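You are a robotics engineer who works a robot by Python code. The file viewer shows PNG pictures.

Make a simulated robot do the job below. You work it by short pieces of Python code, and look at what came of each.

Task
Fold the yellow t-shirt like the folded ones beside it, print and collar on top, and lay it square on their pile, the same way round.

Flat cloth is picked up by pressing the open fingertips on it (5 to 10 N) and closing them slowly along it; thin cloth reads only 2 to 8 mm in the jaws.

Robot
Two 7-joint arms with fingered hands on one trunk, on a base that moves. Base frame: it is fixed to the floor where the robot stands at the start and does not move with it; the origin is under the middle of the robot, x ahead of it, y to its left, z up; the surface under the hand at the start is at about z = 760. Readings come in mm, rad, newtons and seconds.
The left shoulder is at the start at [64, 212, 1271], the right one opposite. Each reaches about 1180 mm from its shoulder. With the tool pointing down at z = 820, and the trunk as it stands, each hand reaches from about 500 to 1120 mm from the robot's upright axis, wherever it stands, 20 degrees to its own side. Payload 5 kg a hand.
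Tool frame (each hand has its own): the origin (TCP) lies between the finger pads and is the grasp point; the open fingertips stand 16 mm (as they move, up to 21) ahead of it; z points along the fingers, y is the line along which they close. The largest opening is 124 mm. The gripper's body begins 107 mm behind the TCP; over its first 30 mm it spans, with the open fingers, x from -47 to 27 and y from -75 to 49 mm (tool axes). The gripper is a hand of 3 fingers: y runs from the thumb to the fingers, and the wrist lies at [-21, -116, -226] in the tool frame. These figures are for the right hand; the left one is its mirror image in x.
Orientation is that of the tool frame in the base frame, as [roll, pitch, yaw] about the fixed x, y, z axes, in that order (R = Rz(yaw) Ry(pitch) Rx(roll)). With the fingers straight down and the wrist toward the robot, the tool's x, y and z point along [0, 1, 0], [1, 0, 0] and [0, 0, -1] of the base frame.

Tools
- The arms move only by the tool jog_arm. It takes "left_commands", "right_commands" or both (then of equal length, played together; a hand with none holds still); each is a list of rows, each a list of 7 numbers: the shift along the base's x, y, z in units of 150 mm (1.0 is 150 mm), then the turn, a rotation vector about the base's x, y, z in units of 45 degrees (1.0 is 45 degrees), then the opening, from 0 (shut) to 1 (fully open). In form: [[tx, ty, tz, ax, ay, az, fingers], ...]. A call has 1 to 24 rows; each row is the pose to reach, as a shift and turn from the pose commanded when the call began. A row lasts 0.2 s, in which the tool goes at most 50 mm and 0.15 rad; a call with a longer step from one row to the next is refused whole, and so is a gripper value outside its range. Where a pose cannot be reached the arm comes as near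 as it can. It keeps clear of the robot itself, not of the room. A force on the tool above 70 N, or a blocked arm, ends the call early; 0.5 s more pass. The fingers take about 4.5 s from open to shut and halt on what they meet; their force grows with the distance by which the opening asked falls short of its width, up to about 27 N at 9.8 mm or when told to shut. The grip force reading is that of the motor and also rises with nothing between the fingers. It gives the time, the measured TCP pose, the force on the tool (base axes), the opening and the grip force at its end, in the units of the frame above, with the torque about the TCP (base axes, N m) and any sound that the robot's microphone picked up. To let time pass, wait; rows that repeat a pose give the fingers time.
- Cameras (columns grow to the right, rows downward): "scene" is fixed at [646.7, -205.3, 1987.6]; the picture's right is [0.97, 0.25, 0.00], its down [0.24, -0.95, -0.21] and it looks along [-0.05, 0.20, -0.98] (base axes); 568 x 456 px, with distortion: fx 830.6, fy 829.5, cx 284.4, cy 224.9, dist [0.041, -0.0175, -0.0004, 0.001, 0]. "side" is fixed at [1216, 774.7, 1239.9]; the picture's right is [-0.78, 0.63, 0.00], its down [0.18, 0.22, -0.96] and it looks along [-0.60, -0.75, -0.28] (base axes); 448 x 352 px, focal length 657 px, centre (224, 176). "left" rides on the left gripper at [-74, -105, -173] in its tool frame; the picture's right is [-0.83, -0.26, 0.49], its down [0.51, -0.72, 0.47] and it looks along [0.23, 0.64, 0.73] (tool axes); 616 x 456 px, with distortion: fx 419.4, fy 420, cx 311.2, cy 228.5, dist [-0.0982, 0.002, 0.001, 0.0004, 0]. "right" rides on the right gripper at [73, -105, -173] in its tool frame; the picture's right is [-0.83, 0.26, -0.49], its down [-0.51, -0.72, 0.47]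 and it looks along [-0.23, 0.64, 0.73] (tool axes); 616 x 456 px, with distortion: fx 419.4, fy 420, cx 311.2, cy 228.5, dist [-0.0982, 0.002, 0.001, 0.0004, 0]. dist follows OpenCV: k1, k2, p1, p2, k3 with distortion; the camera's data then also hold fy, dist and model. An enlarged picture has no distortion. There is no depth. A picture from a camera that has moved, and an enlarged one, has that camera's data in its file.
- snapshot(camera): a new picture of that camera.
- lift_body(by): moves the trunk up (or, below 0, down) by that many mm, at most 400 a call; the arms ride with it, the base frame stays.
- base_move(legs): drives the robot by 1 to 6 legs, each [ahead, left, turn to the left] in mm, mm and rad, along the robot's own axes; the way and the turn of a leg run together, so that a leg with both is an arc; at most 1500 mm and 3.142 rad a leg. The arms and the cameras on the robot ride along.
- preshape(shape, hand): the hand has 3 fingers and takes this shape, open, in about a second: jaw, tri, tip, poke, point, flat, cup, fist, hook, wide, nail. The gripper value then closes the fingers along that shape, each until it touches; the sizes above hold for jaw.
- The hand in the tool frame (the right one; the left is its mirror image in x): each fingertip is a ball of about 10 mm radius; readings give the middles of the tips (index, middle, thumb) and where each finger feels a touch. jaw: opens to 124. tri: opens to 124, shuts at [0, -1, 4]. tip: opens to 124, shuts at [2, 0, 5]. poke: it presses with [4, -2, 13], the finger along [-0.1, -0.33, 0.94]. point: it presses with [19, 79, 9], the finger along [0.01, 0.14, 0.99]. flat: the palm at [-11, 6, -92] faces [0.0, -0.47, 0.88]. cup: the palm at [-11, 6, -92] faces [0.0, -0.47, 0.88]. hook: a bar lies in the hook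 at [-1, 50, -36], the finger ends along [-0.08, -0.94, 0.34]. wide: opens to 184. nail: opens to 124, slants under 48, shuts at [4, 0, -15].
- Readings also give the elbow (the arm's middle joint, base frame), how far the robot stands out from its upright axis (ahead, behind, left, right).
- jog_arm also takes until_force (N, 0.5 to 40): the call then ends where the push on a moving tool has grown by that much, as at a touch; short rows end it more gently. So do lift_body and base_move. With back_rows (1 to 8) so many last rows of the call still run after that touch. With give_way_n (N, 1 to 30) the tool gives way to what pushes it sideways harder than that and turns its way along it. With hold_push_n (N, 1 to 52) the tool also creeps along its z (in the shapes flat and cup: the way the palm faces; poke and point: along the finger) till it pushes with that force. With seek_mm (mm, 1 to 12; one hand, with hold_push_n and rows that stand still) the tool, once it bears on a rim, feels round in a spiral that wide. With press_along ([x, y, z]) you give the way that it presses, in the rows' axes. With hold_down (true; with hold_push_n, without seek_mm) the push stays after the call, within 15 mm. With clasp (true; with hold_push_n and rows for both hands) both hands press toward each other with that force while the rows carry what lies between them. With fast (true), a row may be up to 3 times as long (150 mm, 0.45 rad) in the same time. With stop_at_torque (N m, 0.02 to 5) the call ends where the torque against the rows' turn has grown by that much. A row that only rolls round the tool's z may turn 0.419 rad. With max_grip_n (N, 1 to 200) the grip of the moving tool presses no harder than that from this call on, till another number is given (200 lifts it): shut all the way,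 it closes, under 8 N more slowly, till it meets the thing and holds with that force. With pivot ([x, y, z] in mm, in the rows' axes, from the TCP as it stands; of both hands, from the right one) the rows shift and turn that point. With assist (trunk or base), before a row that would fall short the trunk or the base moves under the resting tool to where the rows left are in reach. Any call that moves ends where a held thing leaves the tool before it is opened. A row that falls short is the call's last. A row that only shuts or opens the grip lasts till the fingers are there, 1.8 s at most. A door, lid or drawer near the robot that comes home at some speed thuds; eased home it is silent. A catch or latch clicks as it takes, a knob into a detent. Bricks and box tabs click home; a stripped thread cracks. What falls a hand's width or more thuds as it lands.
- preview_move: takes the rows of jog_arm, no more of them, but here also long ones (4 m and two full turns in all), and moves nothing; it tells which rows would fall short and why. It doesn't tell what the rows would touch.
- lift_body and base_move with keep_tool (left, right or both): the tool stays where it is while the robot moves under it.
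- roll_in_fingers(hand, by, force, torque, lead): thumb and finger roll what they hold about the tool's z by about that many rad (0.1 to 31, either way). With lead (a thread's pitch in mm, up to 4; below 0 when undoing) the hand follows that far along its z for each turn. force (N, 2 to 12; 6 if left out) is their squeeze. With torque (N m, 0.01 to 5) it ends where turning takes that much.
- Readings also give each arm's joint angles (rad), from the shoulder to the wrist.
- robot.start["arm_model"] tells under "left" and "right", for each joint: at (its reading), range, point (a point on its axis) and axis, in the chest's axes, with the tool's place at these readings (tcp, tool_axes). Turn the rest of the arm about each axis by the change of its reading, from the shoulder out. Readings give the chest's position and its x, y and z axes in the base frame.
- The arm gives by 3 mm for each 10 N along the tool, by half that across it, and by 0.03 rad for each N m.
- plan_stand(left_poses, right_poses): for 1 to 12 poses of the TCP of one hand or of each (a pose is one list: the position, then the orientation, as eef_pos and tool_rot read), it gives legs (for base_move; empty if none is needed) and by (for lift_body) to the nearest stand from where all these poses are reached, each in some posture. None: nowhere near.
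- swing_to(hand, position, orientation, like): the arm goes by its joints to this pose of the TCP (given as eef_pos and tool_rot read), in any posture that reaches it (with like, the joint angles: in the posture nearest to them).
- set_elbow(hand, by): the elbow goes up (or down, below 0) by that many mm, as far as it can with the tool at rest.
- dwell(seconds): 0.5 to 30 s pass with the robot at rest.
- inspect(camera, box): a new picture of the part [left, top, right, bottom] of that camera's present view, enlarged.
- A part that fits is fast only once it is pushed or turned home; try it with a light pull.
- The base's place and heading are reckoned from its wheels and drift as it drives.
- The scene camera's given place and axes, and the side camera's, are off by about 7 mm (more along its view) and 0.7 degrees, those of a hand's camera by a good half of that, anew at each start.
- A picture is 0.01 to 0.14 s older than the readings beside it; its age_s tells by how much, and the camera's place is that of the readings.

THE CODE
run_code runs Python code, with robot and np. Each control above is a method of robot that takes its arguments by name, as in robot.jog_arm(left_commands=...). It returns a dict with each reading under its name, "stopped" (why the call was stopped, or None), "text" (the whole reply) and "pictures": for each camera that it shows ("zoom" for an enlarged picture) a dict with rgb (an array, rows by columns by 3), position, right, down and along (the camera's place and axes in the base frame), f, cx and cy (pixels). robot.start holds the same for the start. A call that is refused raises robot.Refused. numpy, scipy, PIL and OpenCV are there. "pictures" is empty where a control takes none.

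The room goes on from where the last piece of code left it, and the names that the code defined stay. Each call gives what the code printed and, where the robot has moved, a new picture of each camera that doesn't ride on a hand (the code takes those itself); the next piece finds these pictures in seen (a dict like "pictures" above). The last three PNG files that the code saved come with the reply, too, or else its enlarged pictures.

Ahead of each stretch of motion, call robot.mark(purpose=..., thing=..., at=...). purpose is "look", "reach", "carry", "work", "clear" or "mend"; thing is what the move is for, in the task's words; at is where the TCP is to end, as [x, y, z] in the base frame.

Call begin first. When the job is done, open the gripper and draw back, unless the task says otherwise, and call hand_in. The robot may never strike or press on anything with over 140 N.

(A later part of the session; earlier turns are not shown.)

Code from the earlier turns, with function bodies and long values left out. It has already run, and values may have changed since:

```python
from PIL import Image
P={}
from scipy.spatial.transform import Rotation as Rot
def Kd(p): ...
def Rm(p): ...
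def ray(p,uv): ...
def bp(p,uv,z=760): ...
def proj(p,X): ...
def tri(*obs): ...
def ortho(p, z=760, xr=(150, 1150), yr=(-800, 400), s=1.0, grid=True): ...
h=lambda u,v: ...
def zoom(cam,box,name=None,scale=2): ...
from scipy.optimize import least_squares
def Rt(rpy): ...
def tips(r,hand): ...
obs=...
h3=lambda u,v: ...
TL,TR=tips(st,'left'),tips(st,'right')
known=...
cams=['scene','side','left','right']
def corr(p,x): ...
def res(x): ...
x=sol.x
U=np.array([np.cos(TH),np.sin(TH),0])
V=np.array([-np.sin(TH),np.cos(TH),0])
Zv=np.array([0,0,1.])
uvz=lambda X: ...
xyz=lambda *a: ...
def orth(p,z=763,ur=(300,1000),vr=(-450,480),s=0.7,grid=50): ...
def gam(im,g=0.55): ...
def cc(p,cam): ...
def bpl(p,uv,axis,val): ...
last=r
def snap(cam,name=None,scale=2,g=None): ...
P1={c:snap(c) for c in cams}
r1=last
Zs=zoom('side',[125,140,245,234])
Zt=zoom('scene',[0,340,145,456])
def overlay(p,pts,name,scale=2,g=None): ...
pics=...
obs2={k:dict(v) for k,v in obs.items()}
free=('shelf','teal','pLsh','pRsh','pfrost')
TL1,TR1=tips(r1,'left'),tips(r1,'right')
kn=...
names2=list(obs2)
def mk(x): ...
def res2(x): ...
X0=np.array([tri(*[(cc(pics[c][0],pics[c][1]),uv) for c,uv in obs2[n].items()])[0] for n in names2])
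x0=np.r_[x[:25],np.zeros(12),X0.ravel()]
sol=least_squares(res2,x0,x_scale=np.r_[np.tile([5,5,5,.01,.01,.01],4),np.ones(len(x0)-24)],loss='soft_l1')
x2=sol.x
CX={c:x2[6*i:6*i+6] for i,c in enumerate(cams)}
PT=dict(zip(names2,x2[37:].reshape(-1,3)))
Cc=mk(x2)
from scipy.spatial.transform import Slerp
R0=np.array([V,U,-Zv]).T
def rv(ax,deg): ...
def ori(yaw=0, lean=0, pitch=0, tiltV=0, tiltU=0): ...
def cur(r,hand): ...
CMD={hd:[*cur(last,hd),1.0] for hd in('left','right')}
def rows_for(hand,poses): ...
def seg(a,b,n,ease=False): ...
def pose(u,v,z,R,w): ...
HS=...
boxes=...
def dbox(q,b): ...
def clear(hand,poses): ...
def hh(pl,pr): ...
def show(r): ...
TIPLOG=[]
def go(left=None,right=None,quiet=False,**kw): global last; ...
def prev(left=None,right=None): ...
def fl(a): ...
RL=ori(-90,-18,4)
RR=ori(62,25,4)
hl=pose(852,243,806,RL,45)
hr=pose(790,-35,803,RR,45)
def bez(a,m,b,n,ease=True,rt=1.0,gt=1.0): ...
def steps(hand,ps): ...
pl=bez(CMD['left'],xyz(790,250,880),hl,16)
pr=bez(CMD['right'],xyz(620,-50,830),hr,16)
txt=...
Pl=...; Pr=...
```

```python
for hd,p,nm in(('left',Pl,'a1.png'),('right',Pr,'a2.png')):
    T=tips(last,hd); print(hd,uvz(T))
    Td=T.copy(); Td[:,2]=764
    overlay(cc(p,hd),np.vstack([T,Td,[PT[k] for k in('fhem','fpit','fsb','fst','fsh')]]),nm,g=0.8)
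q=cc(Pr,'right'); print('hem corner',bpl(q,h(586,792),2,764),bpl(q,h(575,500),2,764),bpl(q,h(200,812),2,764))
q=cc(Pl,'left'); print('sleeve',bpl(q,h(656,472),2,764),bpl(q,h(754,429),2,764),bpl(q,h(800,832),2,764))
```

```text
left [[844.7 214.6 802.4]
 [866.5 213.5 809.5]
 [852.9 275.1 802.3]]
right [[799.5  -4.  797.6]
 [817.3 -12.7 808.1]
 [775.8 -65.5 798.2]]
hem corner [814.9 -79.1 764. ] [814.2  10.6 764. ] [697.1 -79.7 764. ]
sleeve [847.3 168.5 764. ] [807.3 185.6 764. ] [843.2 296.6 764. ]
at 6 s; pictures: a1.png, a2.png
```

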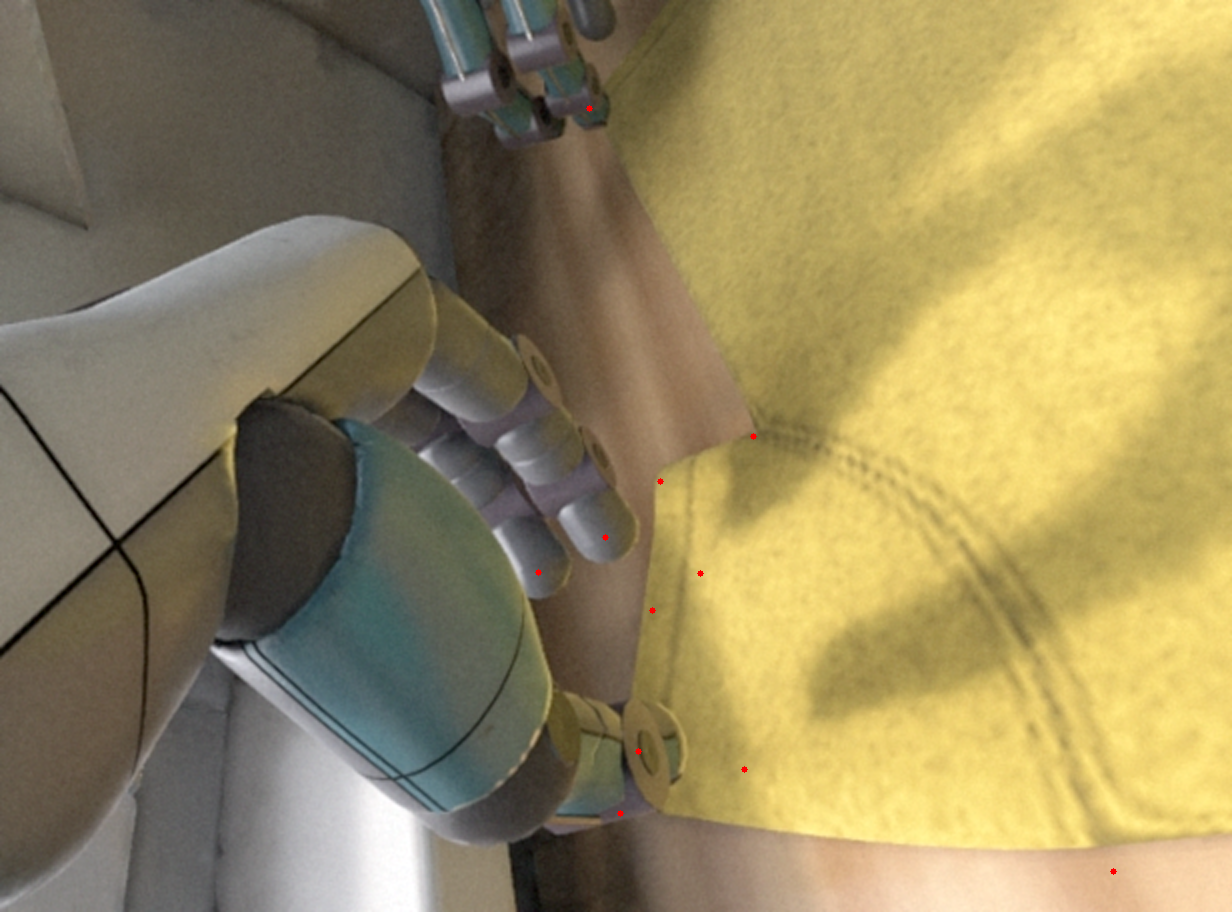

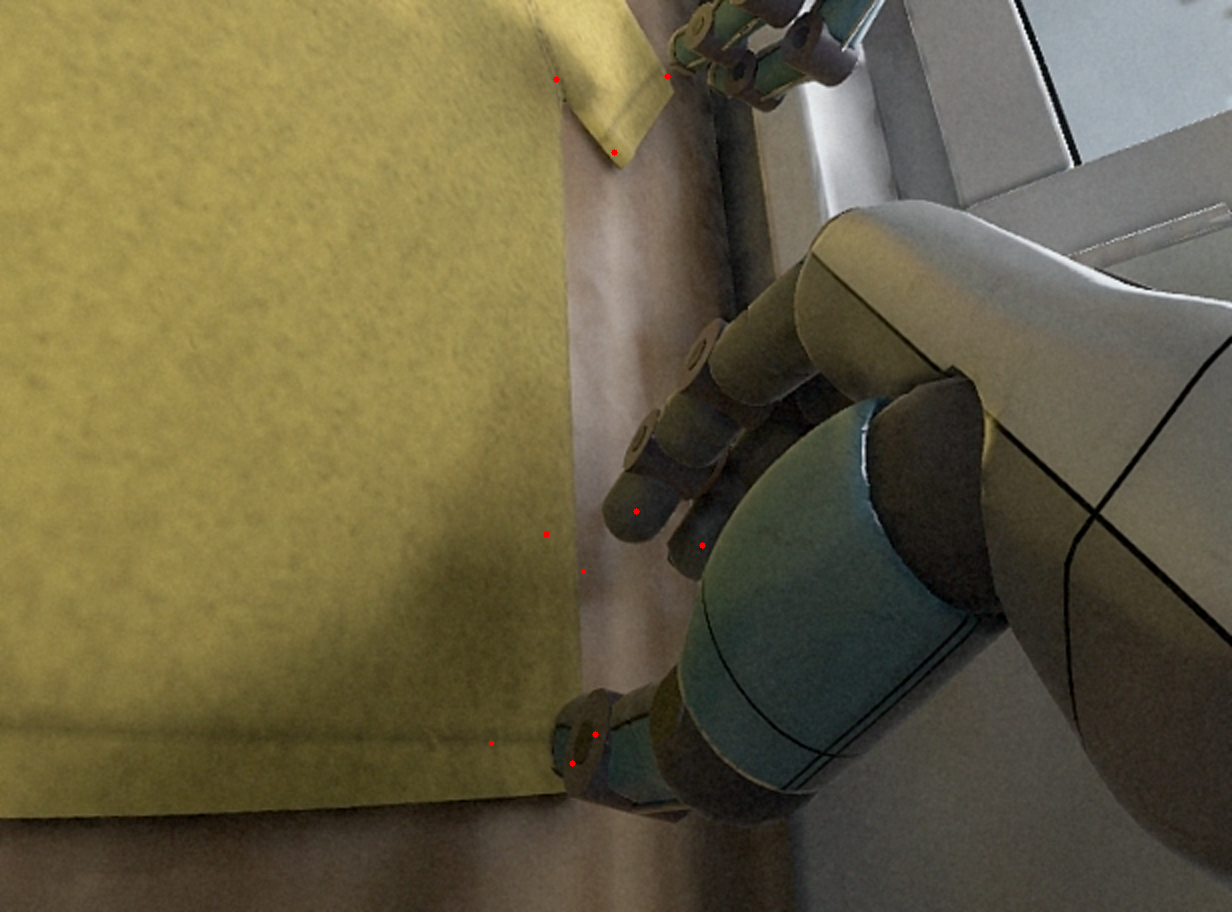

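```python
robot.mark(purpose='reach',thing='yellow t-shirt: far sleeve and far hem corner',at=fl(xyz(792,-36,779)))
gl=pose(853,242,785,RL,45); gr=pose(792,-36,786,RR,45)
pl=seg(CMD['left'],gl,2)+[gl]*5; pr=seg(CMD['right'],gr,2)+[gr]*5
go(pl,pr,hold_push_n=7,press_along=[0,0,-1])
print(last['text'])
Pl=snap('left','l.png'); Pr=snap('right','r.png',g=0.7)
```

```text
t 7.9 stopped: None
left [851.4 243.  775.2] err [0. 0. 0.] 0.5 F [-1.2 -0.1  6.5] w 45.6 gf 0.1 elbow [ 370.6  453.4 1016.9]
   tips [[-7.8, 32.0, 5.6], [15.8, 31.6, 5.1], [-0.6, -33.3, 3.2]] q [1.36, 0.244, -0.621, 0.791, 1.299, -1.182, -1.592]
right [790.6 -34.3 780.6] err [0. 0. 0.] 0.5 F [-1. -0.  8.] w 45.2 gf 0.0 elbow [ 247.6 -249.2  922.1]
   tips [[9.3, 32.5, 4.1], [-15.4, 32.2, 5.1], [-0.1, -33.0, 3.4]] q [1.014, 0.428, -0.476, 1.405, 0.84, -0.991, -0.935]
   left_mean force : [-0.76, 0.4, 4.35]
   left_touch : [None, None, [-4.8, -37.1, 16.2]]
   right_mean force : [-0.74, 0.21, 6.09]
   right_touch : [None, None, [3.4, -37.8, 15.6]]
   left joints allow a turn about the tool's z of : [0.524, -3.84]
   right joints allow a turn about the tool's z of : [4.363, -2.793]
t: 7.9
left_eef_pos: [884.1, -47.4, 775.2]
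left_tool_rot: [3.081, -0.317, -0.332]
left_wrist_force: [-1.2, 0.3, 6.5]
left_mean force: [-0.76, 0.4, 4.35]
left_wrist_torque: [0.19, -0.01, 0.03]
left_grip_width: 45.6
left_grasp_force: 0.1
left_shape: jaw
left_fingertips: [[-7.8, 32.0, 5.6], [15.8, 31.6, 5.1], [-0.6, -33.3, 3.2]]
left_touch: [-, -, [-4.8, -37.1, 16.2]]
left_joint angles: [1.36, 0.244, -0.621, 0.791, 1.299, -1.182, -1.592]
left_elbow: [498.0, 308.1, 1016.9]
right_eef_pos: [736.4, -289.8, 780.6]
right_tool_rot: [3.074, 0.444, 2.32]
right_wrist_force: [-1.0, 0.3, 8.0]
right_mean force: [-0.74, 0.21, 6.09]
right_wrist_torque: [-0.18, 0.21, -0.05]
right_grip_width: 45.2
right_grasp_force: 0.0
right_shape: jaw
right_fingertips: [[9.3, 32.5, 4.1], [-15.4, 32.2, 5.1], [-0.1, -33.0, 3.4]]
right_touch: [-, -, [3.4, -37.8, 15.6]]
right_joint angles: [1.014, 0.428, -0.476, 1.405, 0.84, -0.991, -0.935]
right_elbow: [153.0, -316.2, 922.1]
left joints allow a turn about the tool's z of: [0.524, -3.84]
right joints allow a turn about the tool's z of: [4.363, -2.793]
trunk travel left (down, up): [-463.0, 101.0]
robot x, y, heading: [-35.3, 168.1, -0.334]
stands out: [970.0, 260.0, 400.0, 480.0]
chest position: [5.3, 153.3, 1279.7]
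chest axes: [[0.8623, -0.2971, -0.4101], [0.3257, 0.9455, 0.0], [0.3878, -0.1335, 0.912]]
at 8 s; pictures: scene, side, l.png, r.png
```

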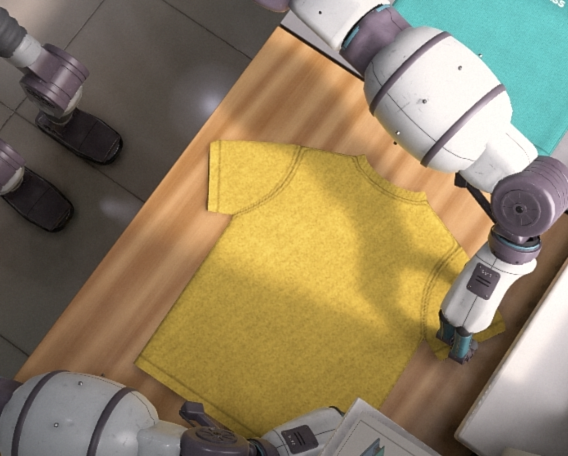

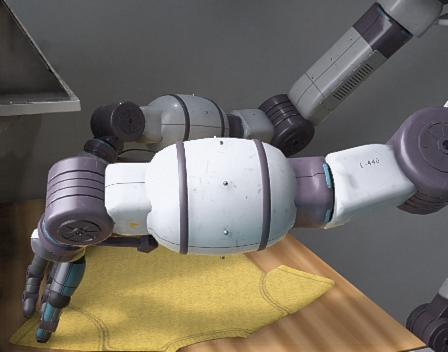

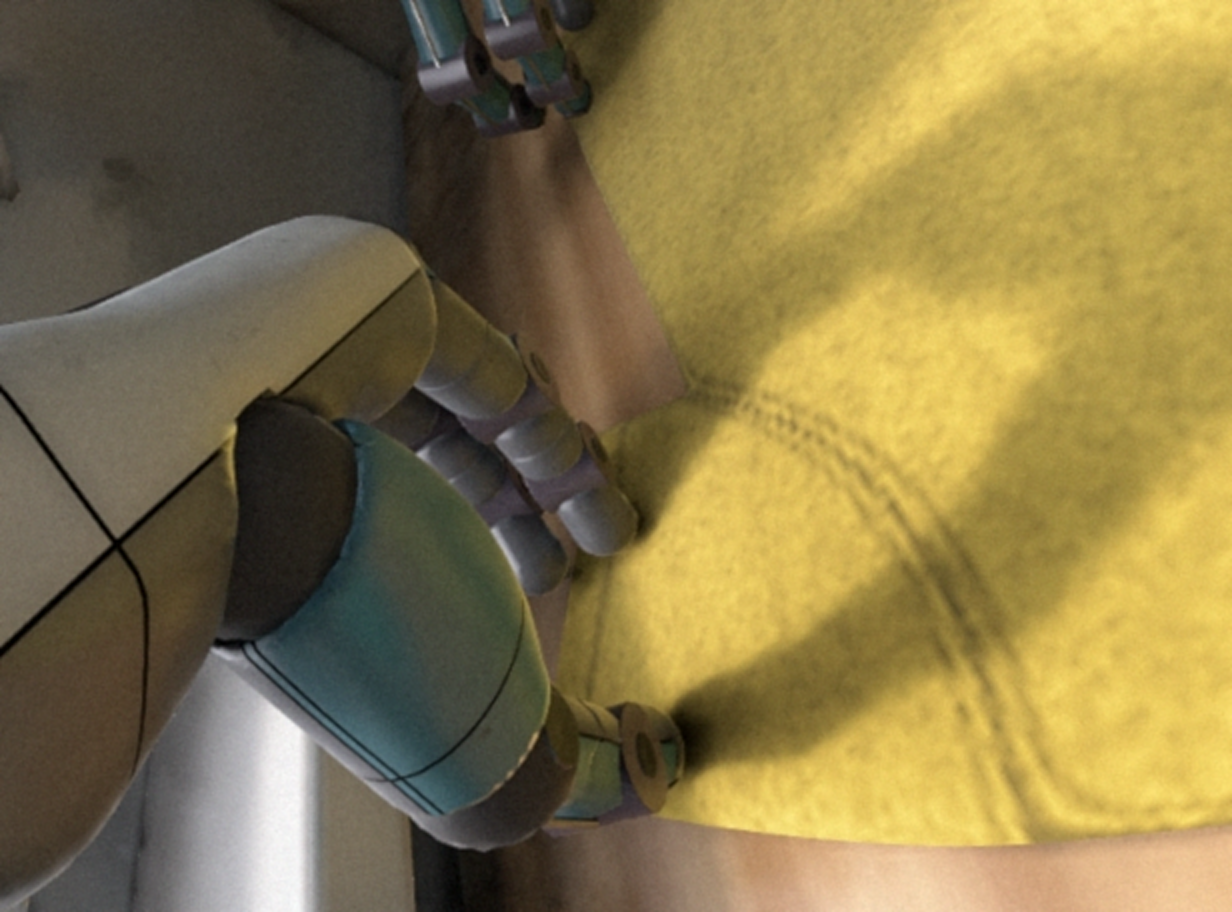

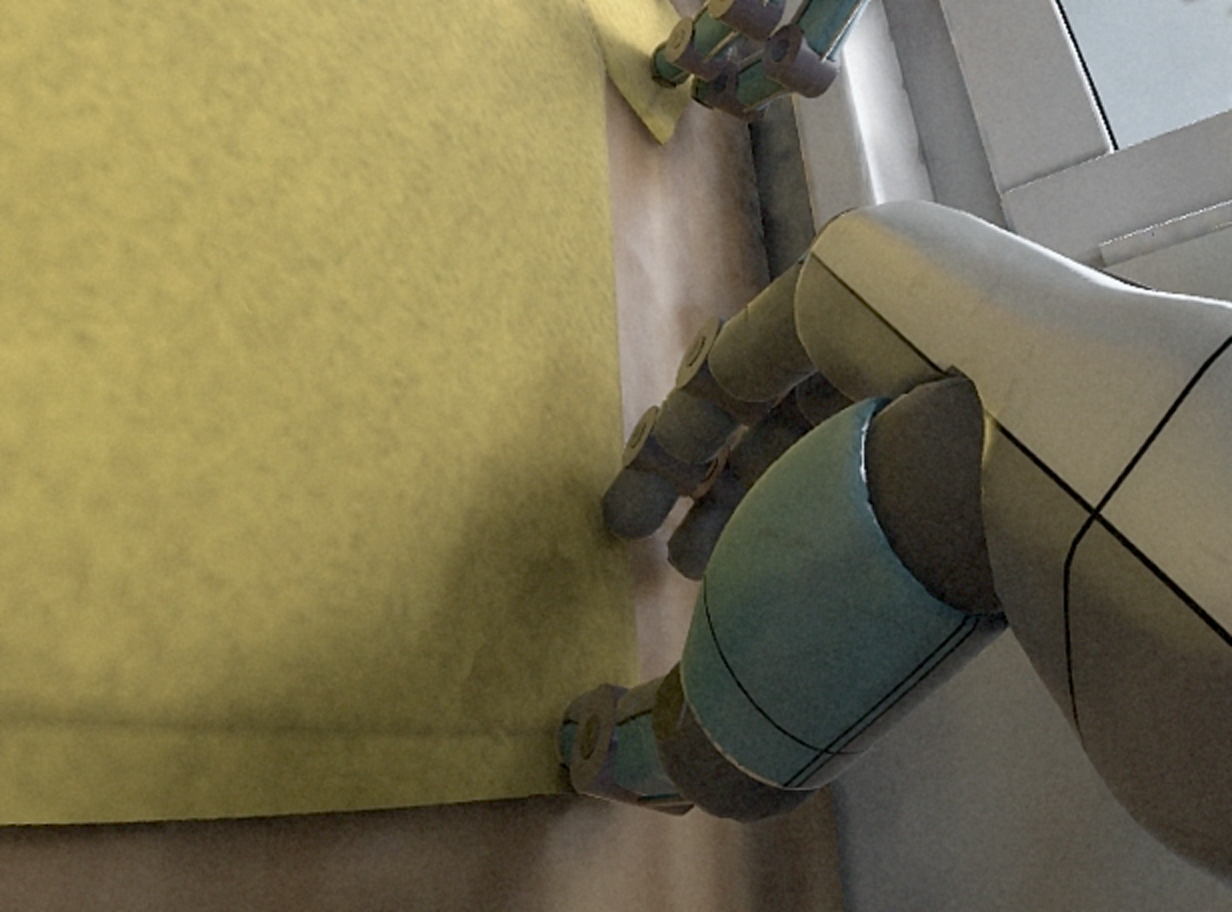

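```python
RL=ori(-90,-18,0.5); RR=ori(62,25,1)
robot.mark(purpose='work',thing='yellow t-shirt: pinch up the far side',at=fl(xyz(800,-17,779)))
a=(CMD['left'][0]+[0,0,-2],RL,45/124); b=(CMD['right'][0]+[0,0,-1.7],RR,45/124)
pl=[a,a]; pr=[b,b]
yd=xyz(np.cos(np.radians(62)),np.sin(np.radians(62)),0)
n=11
for i in range(1,n+1):
    w=45*(1-i/n)
    pl.append((a[0],RL,w/124)); pr.append((b[0]+yd*min(19,(45-w)/2),RR,w/124))
pl+= [pl[-1]]*2; pr+=[pr[-1]]*2
go(pl,pr,hold_push_n=7,press_along=[0,0,-1])
Pl=snap('left','l.png'); Pr=snap('right','r.png',g=0.7)
```

```text
t 11.4 stopped: None
left [851.3 241.3 775.2] err [0. 0. 0.] 0.3 F [-1.8 -1.   8.6] w 3.2 gf 26.9 elbow [ 371.   452.5 1018.2]
   tips [[-8.5, 8.4, 3.7], [15.1, 4.7, 2.4], [1.3, -0.7, -1.2]] q [1.363, 0.244, -0.648, 0.812, 1.255, -1.175, -1.543]
right [800.1 -17.  781. ] err [0. 0. 0.] 0.6 F [ 1.8 -0.6  7.5] w 4.2 gf 27.0 elbow [ 263.2 -233.   926. ]
   tips [[8.4, 7.7, 2.6], [-15.1, 4.5, 0.6], [0.2, -4.5, 0.5]] q [1.049, 0.393, -0.504, 1.375, 0.773, -1.016, -0.887]
   left_mean force : [-0.19, -1.74, 7.4]
   right_mean force : [-1.11, -0.54, 7.09]
   left joints allow a turn about the tool's z of : [0.524, -3.665]
   right joints allow a turn about the tool's z of : [4.189, -2.618]
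at 12 s; pictures: scene, side, l.png, r.png
```

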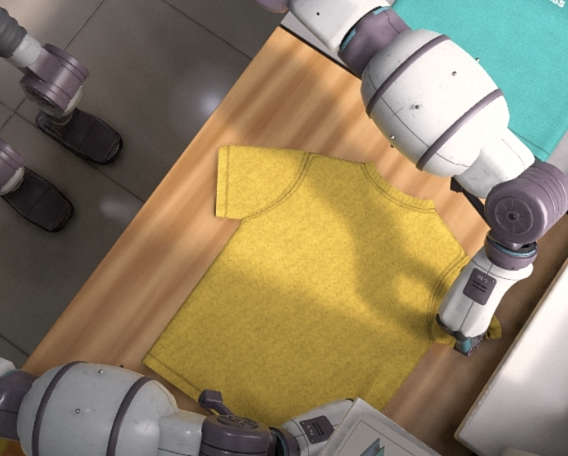

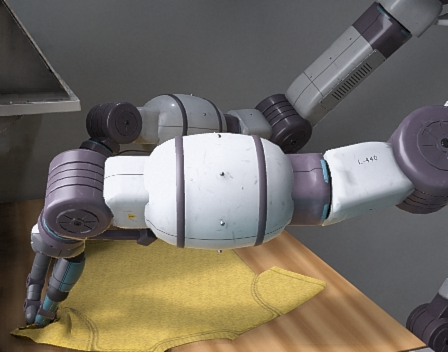

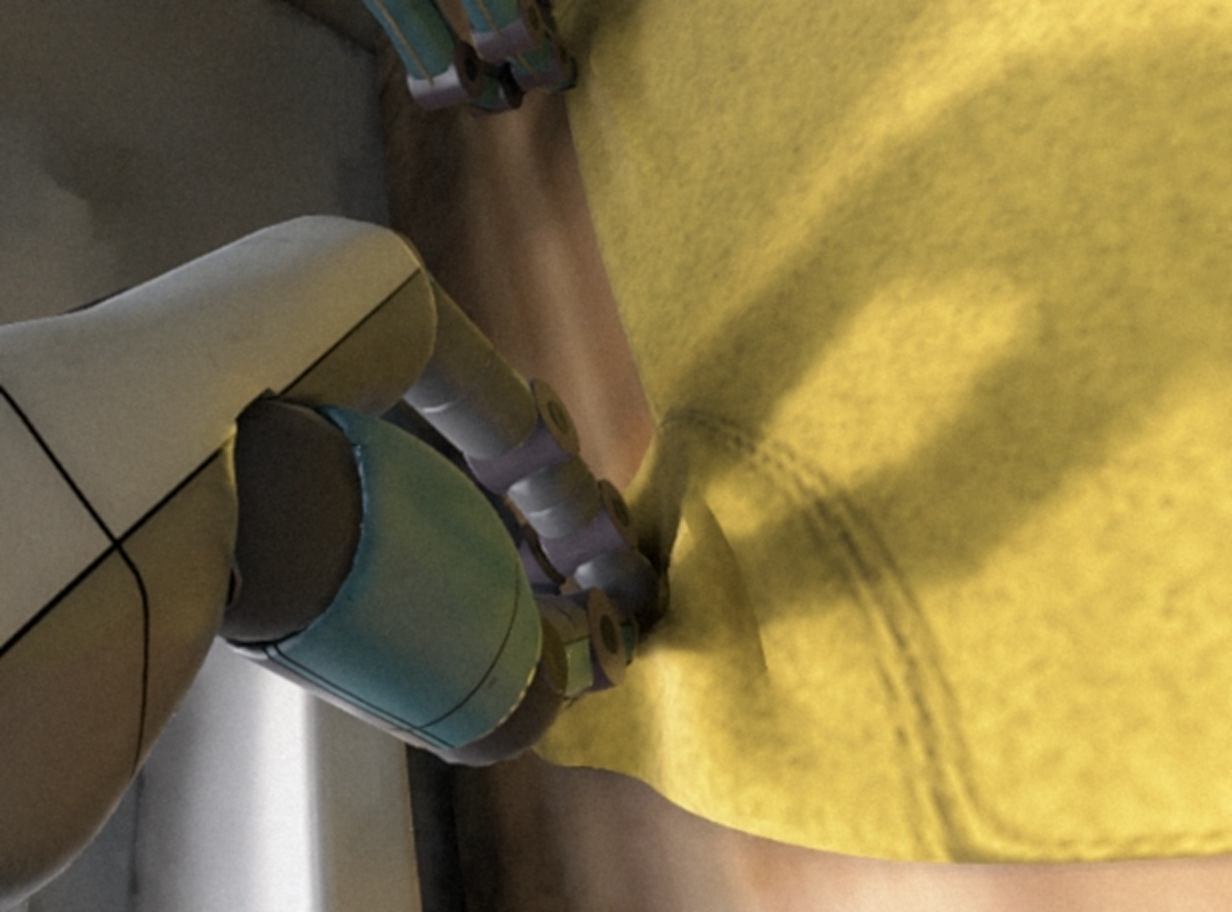

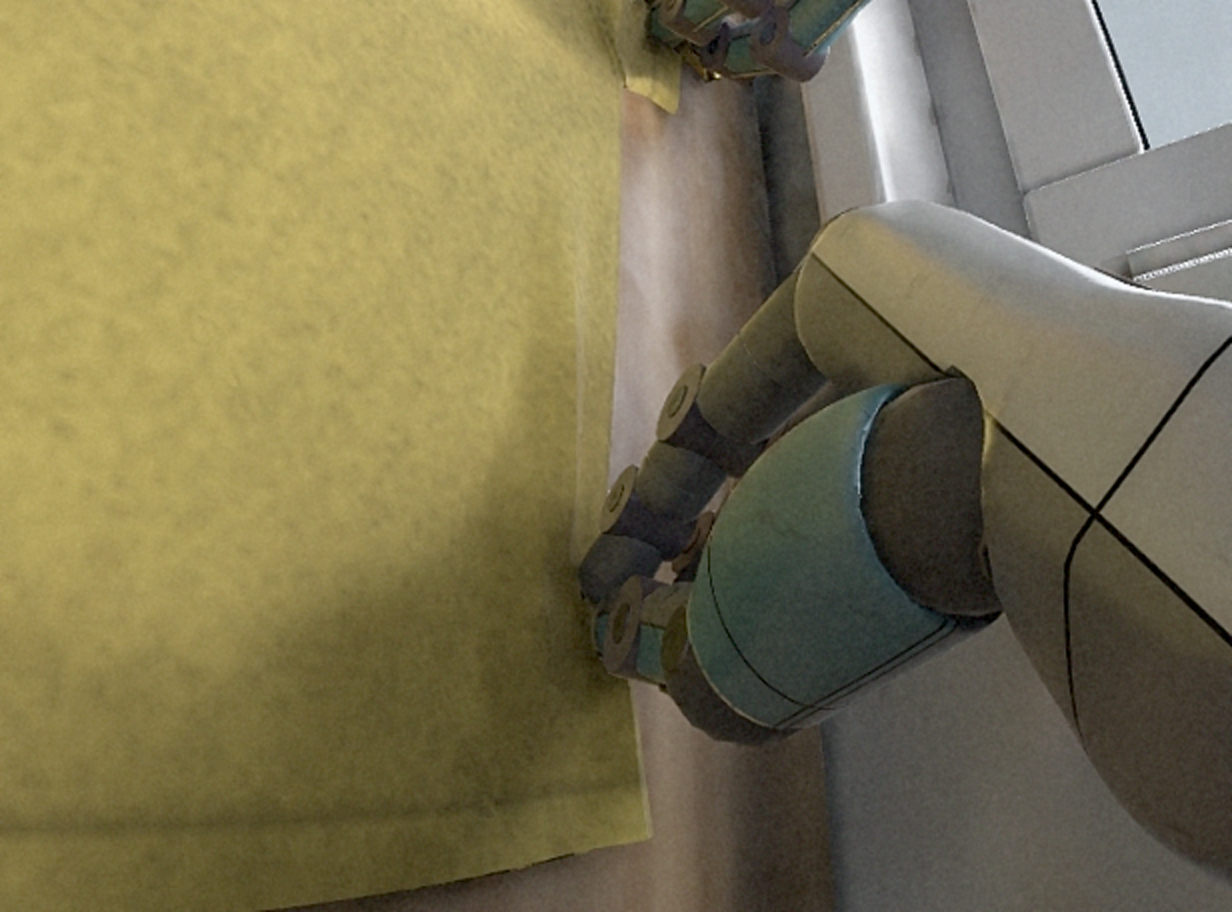

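```python
def top(cam='scene',name='o1.png',z=763,p=None,g=None,**kw):
    p=p or snap(cam); im=orth(cc(p,cam),z=z,**kw)
    if g: im=gam(im,g)
    Image.fromarray(im).save(name); return p
top('scene','o1.png',ur=(330,950),vr=(-150,450),s=0.5)
top('right','o2.png',p=Pr,ur=(600,950),vr=(-150,300),s=0.4,g=0.7)
Zz=zoom('side',[0,280,100,352],'z1.png')
```

```text
at 12 s; pictures: o1.png, o2.png, z1.png
```

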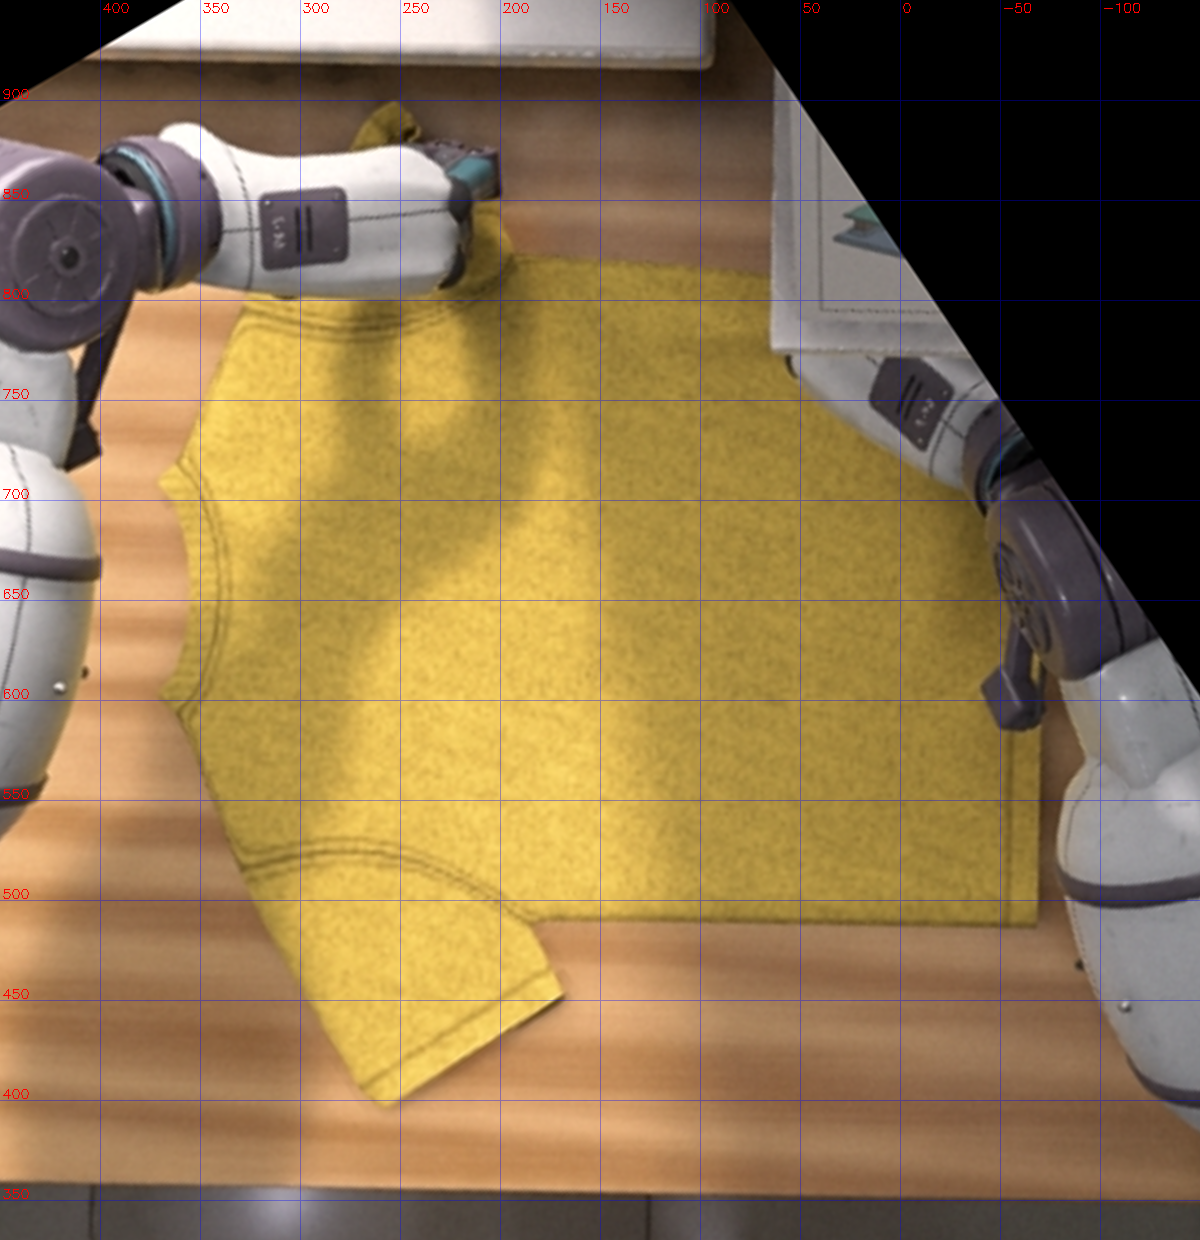

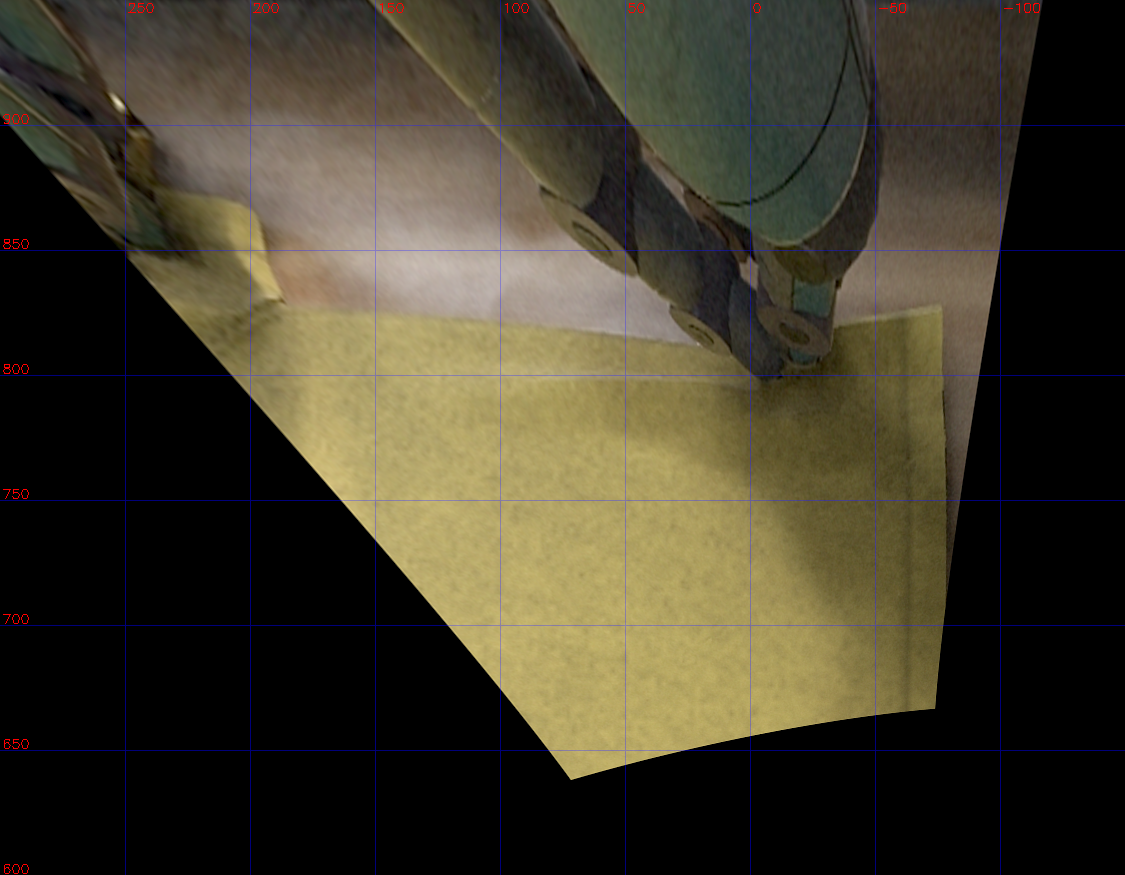

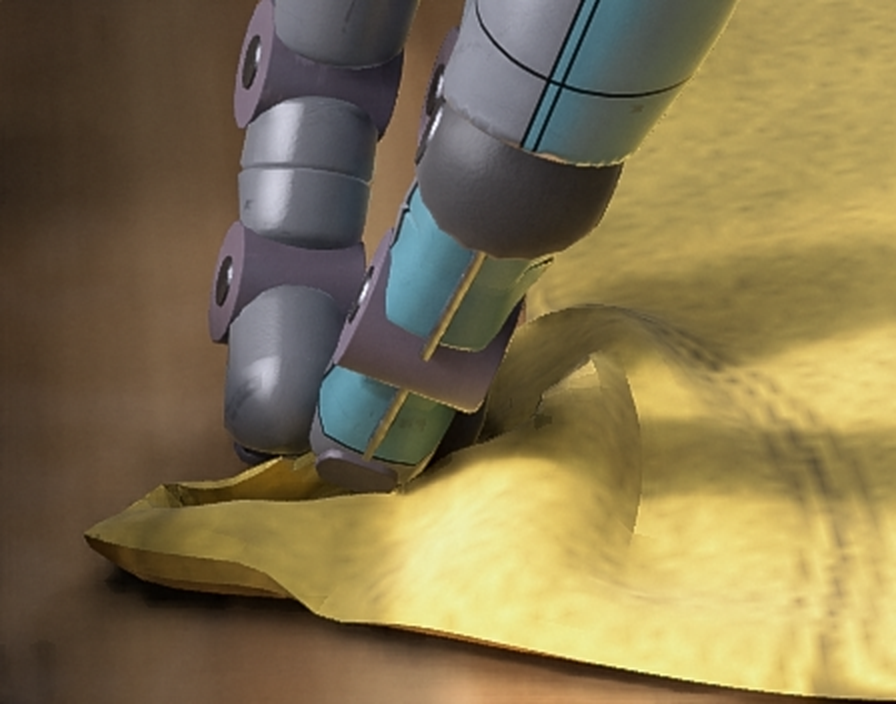

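```python
def arc(p0,R0_,uf,th0,th1,n,k=0.85,tilt=0,loop=8,g=0.0,dv=0):
    # p0: TCP at the pinch (table axes); uf: fold line; pinch point 14 mm ahead of the TCP
    out=[]; off=np.array([0,0,14.]); q0=p0+uvz(R0_@off); Lv=q0[0]-uf
    for i in range(1,n+1):
        th=np.radians(th0+(th1-th0)*i/n); f=th/np.pi
        Lq=Lv-np.sign(Lv)*loop*max(0,2*f-1)
        q=np.array([uf+Lq*np.cos(th),q0[1]+dv*f,q0[2]+k*abs(Lq)*np.sin(th)])
        R=rv(V,-tilt*min(1,f/0.85))@R0_
        out.append((xyz(q)-R@off,R,g))
    return out
pL0,pR0=uvz(CMD['left'][0]),uvz(CMD['right'][0]); print(pL0,pR0)
pl=arc(pL0,RL,740,0,65,7,tilt=30); pr=arc(pR0,RR,735,0,65,7,tilt=28)
print(clear('left',pl),clear('right',pr),steps('left',pl),steps('right',pr))
robot.mark(purpose='work',thing='yellow t-shirt: fold the far side in',at=fl(xyz(670,-17,795)))
go(pl,pr)
Pl=snap('left','l.png'); Pr=snap('right','r.png',g=0.7)
```

```text
[851.3 241.3 775.2] [800.1 -17.  781. ]
{'sill': 44, 'table': 47} {'shelf': 26, 'table': 46, 'brk': 41} (np.float64(18.3), 0.032) (np.float64(11.2), 0.03)
t 12.9 stopped: stopped in row 4 (left hand): the held thing left the tool; the commanded pose is now the measured one
left [837.1 242.9 815.4] err [0. 0. 0.] 0.0 F [ 0.3  0.2 -0.1] w 0.0 gf 15.4 elbow [346.2 491.3 997. ]
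   tips [[-11.8, 6.9, 3.7], [15.6, 4.3, 3.2], [-0.7, -1.1, -0.6]] q [1.295, 0.328, -0.639, 1.07, 1.21, -1.161, -1.435]
right [791.1 -17.7 803.1] err [0. 0. 0.] 0.0 F [ 0.1  0.3 -0.1] w 0.0 gf 7.9 elbow [ 243.2 -246.2  917. ]
   tips [[8.1, 7.9, 5.1], [-15.0, 5.2, 5.1], [-0.3, -6.5, 2.7]] q [1.002, 0.424, -0.489, 1.489, 0.731, -0.981, -0.857]
   left joints allow a turn about the tool's z of : [1.92, -4.538]
   right joints allow a turn about the tool's z of : [4.189, -2.967]
   stopped in row 4 (left hand) : the held thing left the tool; the commanded pose is now the measured one
at 13 s; pictures: scene, side, l.png, r.png
```

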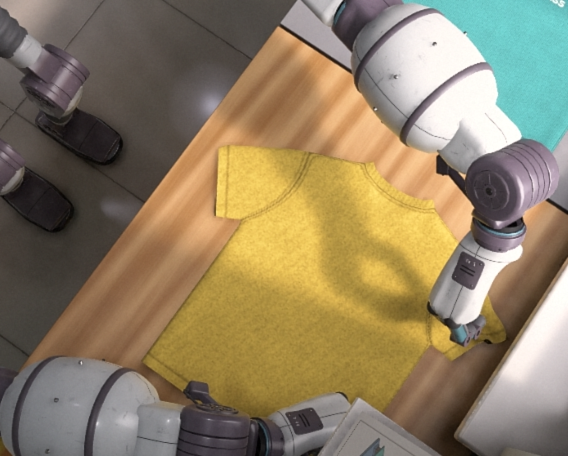

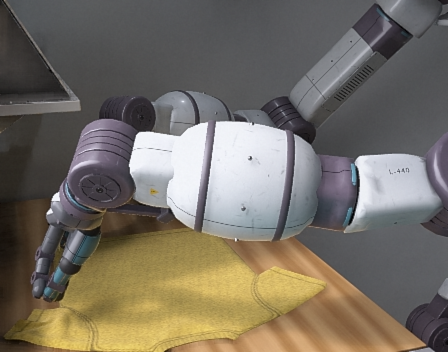

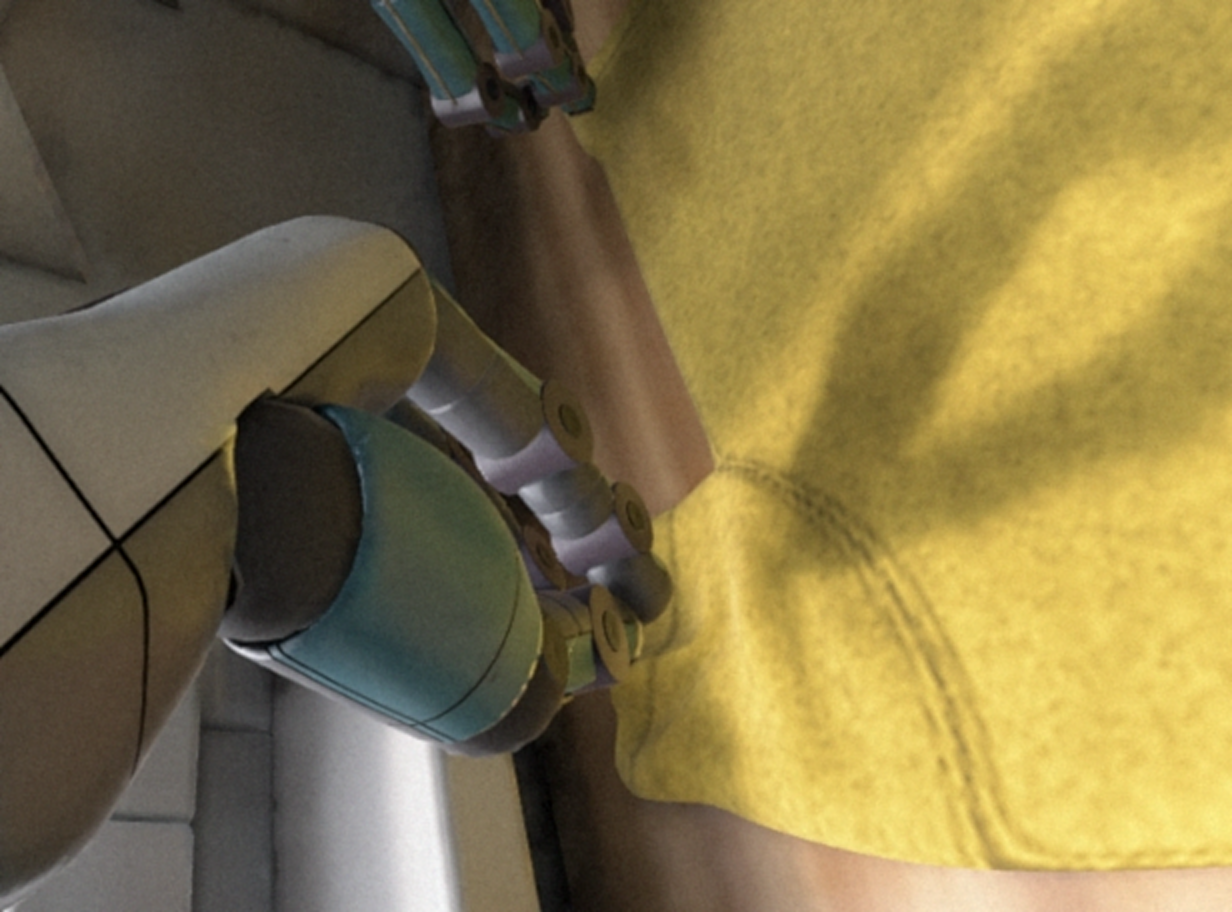

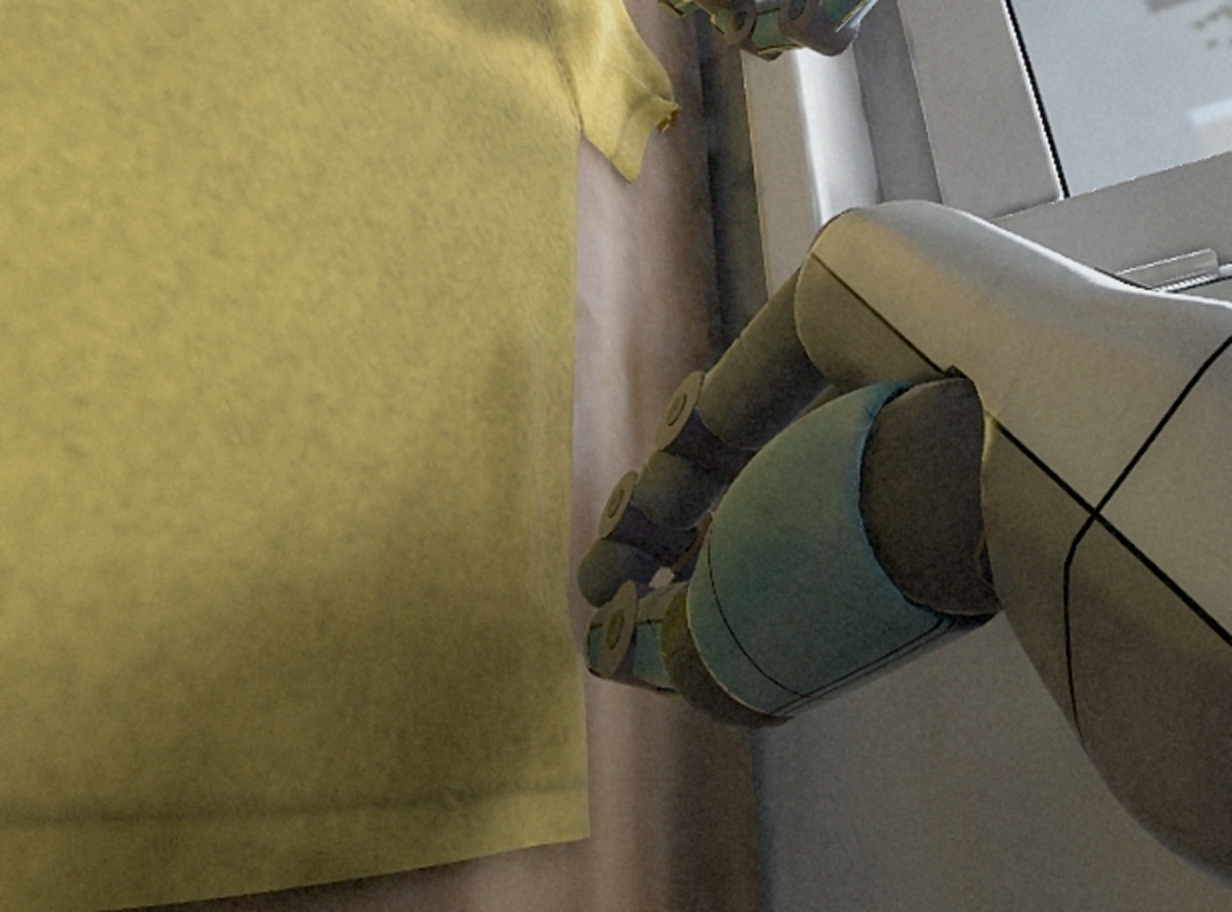

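```python
Zz=zoom('side',[0,262,110,350],'z1.png')
Zl=zoom('left',[230,200,390,380],'z2.png',1)
Zr=zoom('right',[240,210,400,380]); Image.fromarray(gam(Zr['rgb'],0.6)).save('z3.png')
print(last['text'])
```

```text
t: 12.9
left_eef_pos: [870.6, -42.9, 815.4]
left_tool_rot: [3.132, -0.405, -0.331]
left_wrist_force: [0.4, 0.1, -0.1]
left_wrist_torque: [-0.02, 0.07, -0.03]
left_grip_width: 0.0
left_grasp_force: 15.4
left_shape: jaw
left_fingertips: [[-11.8, 6.9, 3.7], [15.6, 4.3, 3.2], [-0.7, -1.1, -0.6]]
left_joint angles: [1.295, 0.328, -0.639, 1.07, 1.21, -1.161, -1.435]
left_elbow: [487.3, 351.8, 997.0]
right_eef_pos: [742.2, -274.3, 803.1]
right_tool_rot: [3.071, 0.516, 2.299]
right_wrist_force: [0.2, 0.2, -0.1]
right_wrist_torque: [0.01, 0.01, -0.04]
right_grip_width: 0.0
right_grasp_force: 7.9
right_shape: jaw
right_fingertips: [[8.1, 7.9, 5.1], [-15.0, 5.2, 5.1], [-0.3, -6.5, 2.7]]
right_joint angles: [1.002, 0.424, -0.489, 1.489, 0.731, -0.981, -0.857]
right_elbow: [149.8, -312.0, 917.0]
left joints allow a turn about the tool's z of: [1.92, -4.538]
right joints allow a turn about the tool's z of: [4.189, -2.967]
trunk travel left (down, up): [-463.0, 100.0]
robot x, y, heading: [-35.2, 168.1, -0.334]
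stands out: [960.0, 260.0, 440.0, 480.0]
chest position: [7.8, 152.0, 1279.6]
chest axes: [[0.8615, -0.2966, -0.4122], [0.3257, 0.9455, 0.0003], [0.3896, -0.1345, 0.9111]]
stopped in row 4 (left hand): the held thing left the tool; the commanded pose is now the measured one
at 13 s; pictures: z1.png, z2.png, z3.png
```

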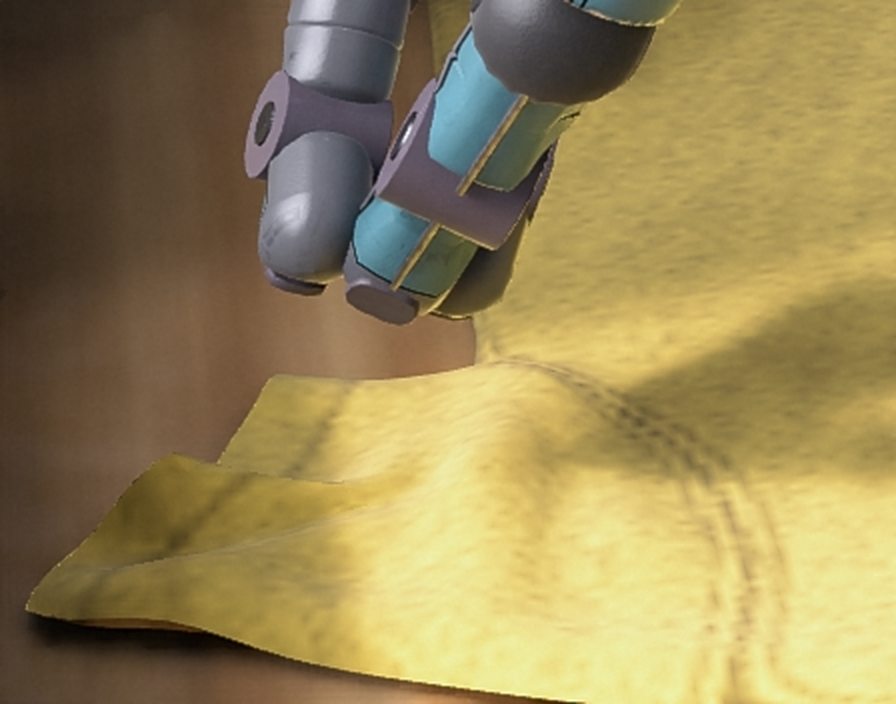

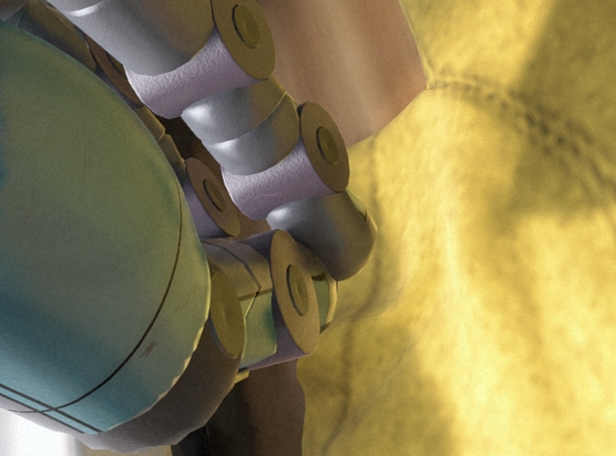

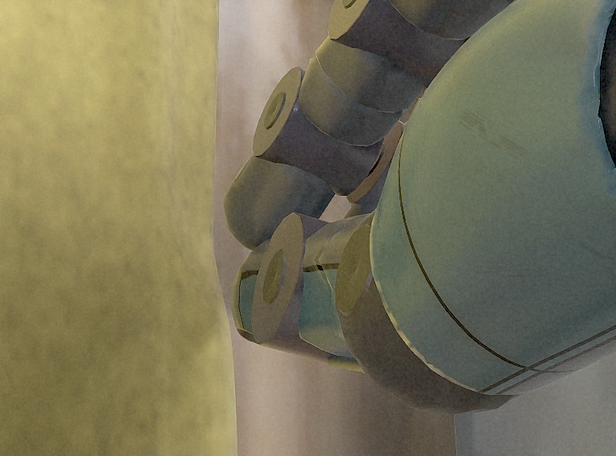

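```python
AM=robot.start['arm_model']
def fk(hand,q,r=None):
    r=r or last; m=AM[hand]; Rr=np.eye(3); t=np.zeros(3); pts=[]; axs=[]
    for i in range(7):
        p=Rr@np.array(m['point'][i])+t; a=Rr@np.array(m['axis'][i]); a/=np.linalg.norm(a); pts.append(p); axs.append(a)
        dR=Rot.from_rotvec(a*(q[i]-m['at'][i])).as_matrix(); Rr=dR@Rr; t=dR@(t-p)+p
    Cx=np.array(r['chest axes']).T; c0=np.array(r['chest position'])
    return Cx@(Rr@np.array(m['tcp'])+t)+c0, Cx@Rr@np.array(m['tool_axes']).T, np.array(pts)@Cx.T+c0, np.array(axs)@Cx.T
def ik(hand,q,p,R,r=None,pull=0,q0=None,it=8):
    q=np.array(q,float)
    for k in range(it):
        pc,Rc,pts,axs=fk(hand,q,r)
        e=np.r_[(p-pc)/1000,0.3*Rot.from_matrix(R@Rc.T).as_rotvec()]
        J=np.vstack([np.cross(axs,(pc-pts)/1000).T,0.3*axs.T]); Jp=J.T@np.linalg.inv(J@J.T+1e-5*np.eye(6))
        dq=Jp@e
        if pull and k<it-3: dq+=(np.eye(7)-Jp@J)@(np.array(q0)-q)*pull
        q=q+dq
    return q
for hd in('left','right'):
    p,R,pts,_=fk(hd,last[hd+'_joint angles']); print(hd,p-np.array(last[hd+'_eef_pos']),pts[3]-np.array(last[hd+'_elbow']))
np.set_printoptions(precision=2)
for hd,m,b,act in(('left',xyz(790,250,880),hl,[1.372,0.269,-0.625,0.855,1.306,-1.216,-1.536]),('right',xyz(620,-50,830),hr,[1.026,0.438,-0.469,1.443,0.843,-1.033,-0.909])):
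    a=(*cur(r1,hd),1.0)
    for pull in(0,0.01,0.03,0.2):
        q=r1[hd+'_joint angles']
        for p,R,g in bez(a,m,b,16): q=ik(hd,q,p,R,r1,pull,r1[hd+'_joint angles'])
        print(hd,pull,q,uvz(fk(hd,q,r1)[2][3]))
    print('actual',act)
np.set_printoptions(precision=1)
```

```text
left [ 0.2  0.8 -0.6] [0.1 0.6 0.1]
right [-0.1 -0.4  0.2] [ 0.9 -0.9  0.3]
left 0 [ 1.38  0.28 -0.64  0.86  1.32 -1.21 -1.54] [ 372.01  466.75 1023.45]
left 0.01 [ 1.35  0.24 -0.54  0.86  1.23 -1.25 -1.55] [ 369.41  453.56 1013.98]
left 0.03 [ 1.33  0.2  -0.43  0.86  1.14 -1.3  -1.57] [ 367.05  438.02 1005.17]
left 0.2 [ 1.31  0.16 -0.32  0.86  1.03 -1.34 -1.59] [365.14 420.43 997.69]
actual [1.372, 0.269, -0.625, 0.855, 1.306, -1.216, -1.536]
right 0 [ 1.01  0.41 -0.42  1.44  0.82 -1.06 -0.94] [ 249.65 -242.94  918.4 ]
right 0.01 [ 1.    0.38 -0.37  1.44  0.79 -1.09 -0.97] [ 247.64 -229.76  910.58]
right 0.03 [ 0.98  0.34 -0.32  1.44  0.76 -1.12 -1.  ] [ 245.65 -213.8   902.3 ]
right 0.2 [ 0.97  0.28 -0.24  1.44  0.72 -1.16 -1.05] [ 243.64 -191.62  892.76]
actual [1.026, 0.438, -0.469, 1.443, 0.843, -1.033, -0.909]
at 13 s; pictures: none, as the robot has not moved
```

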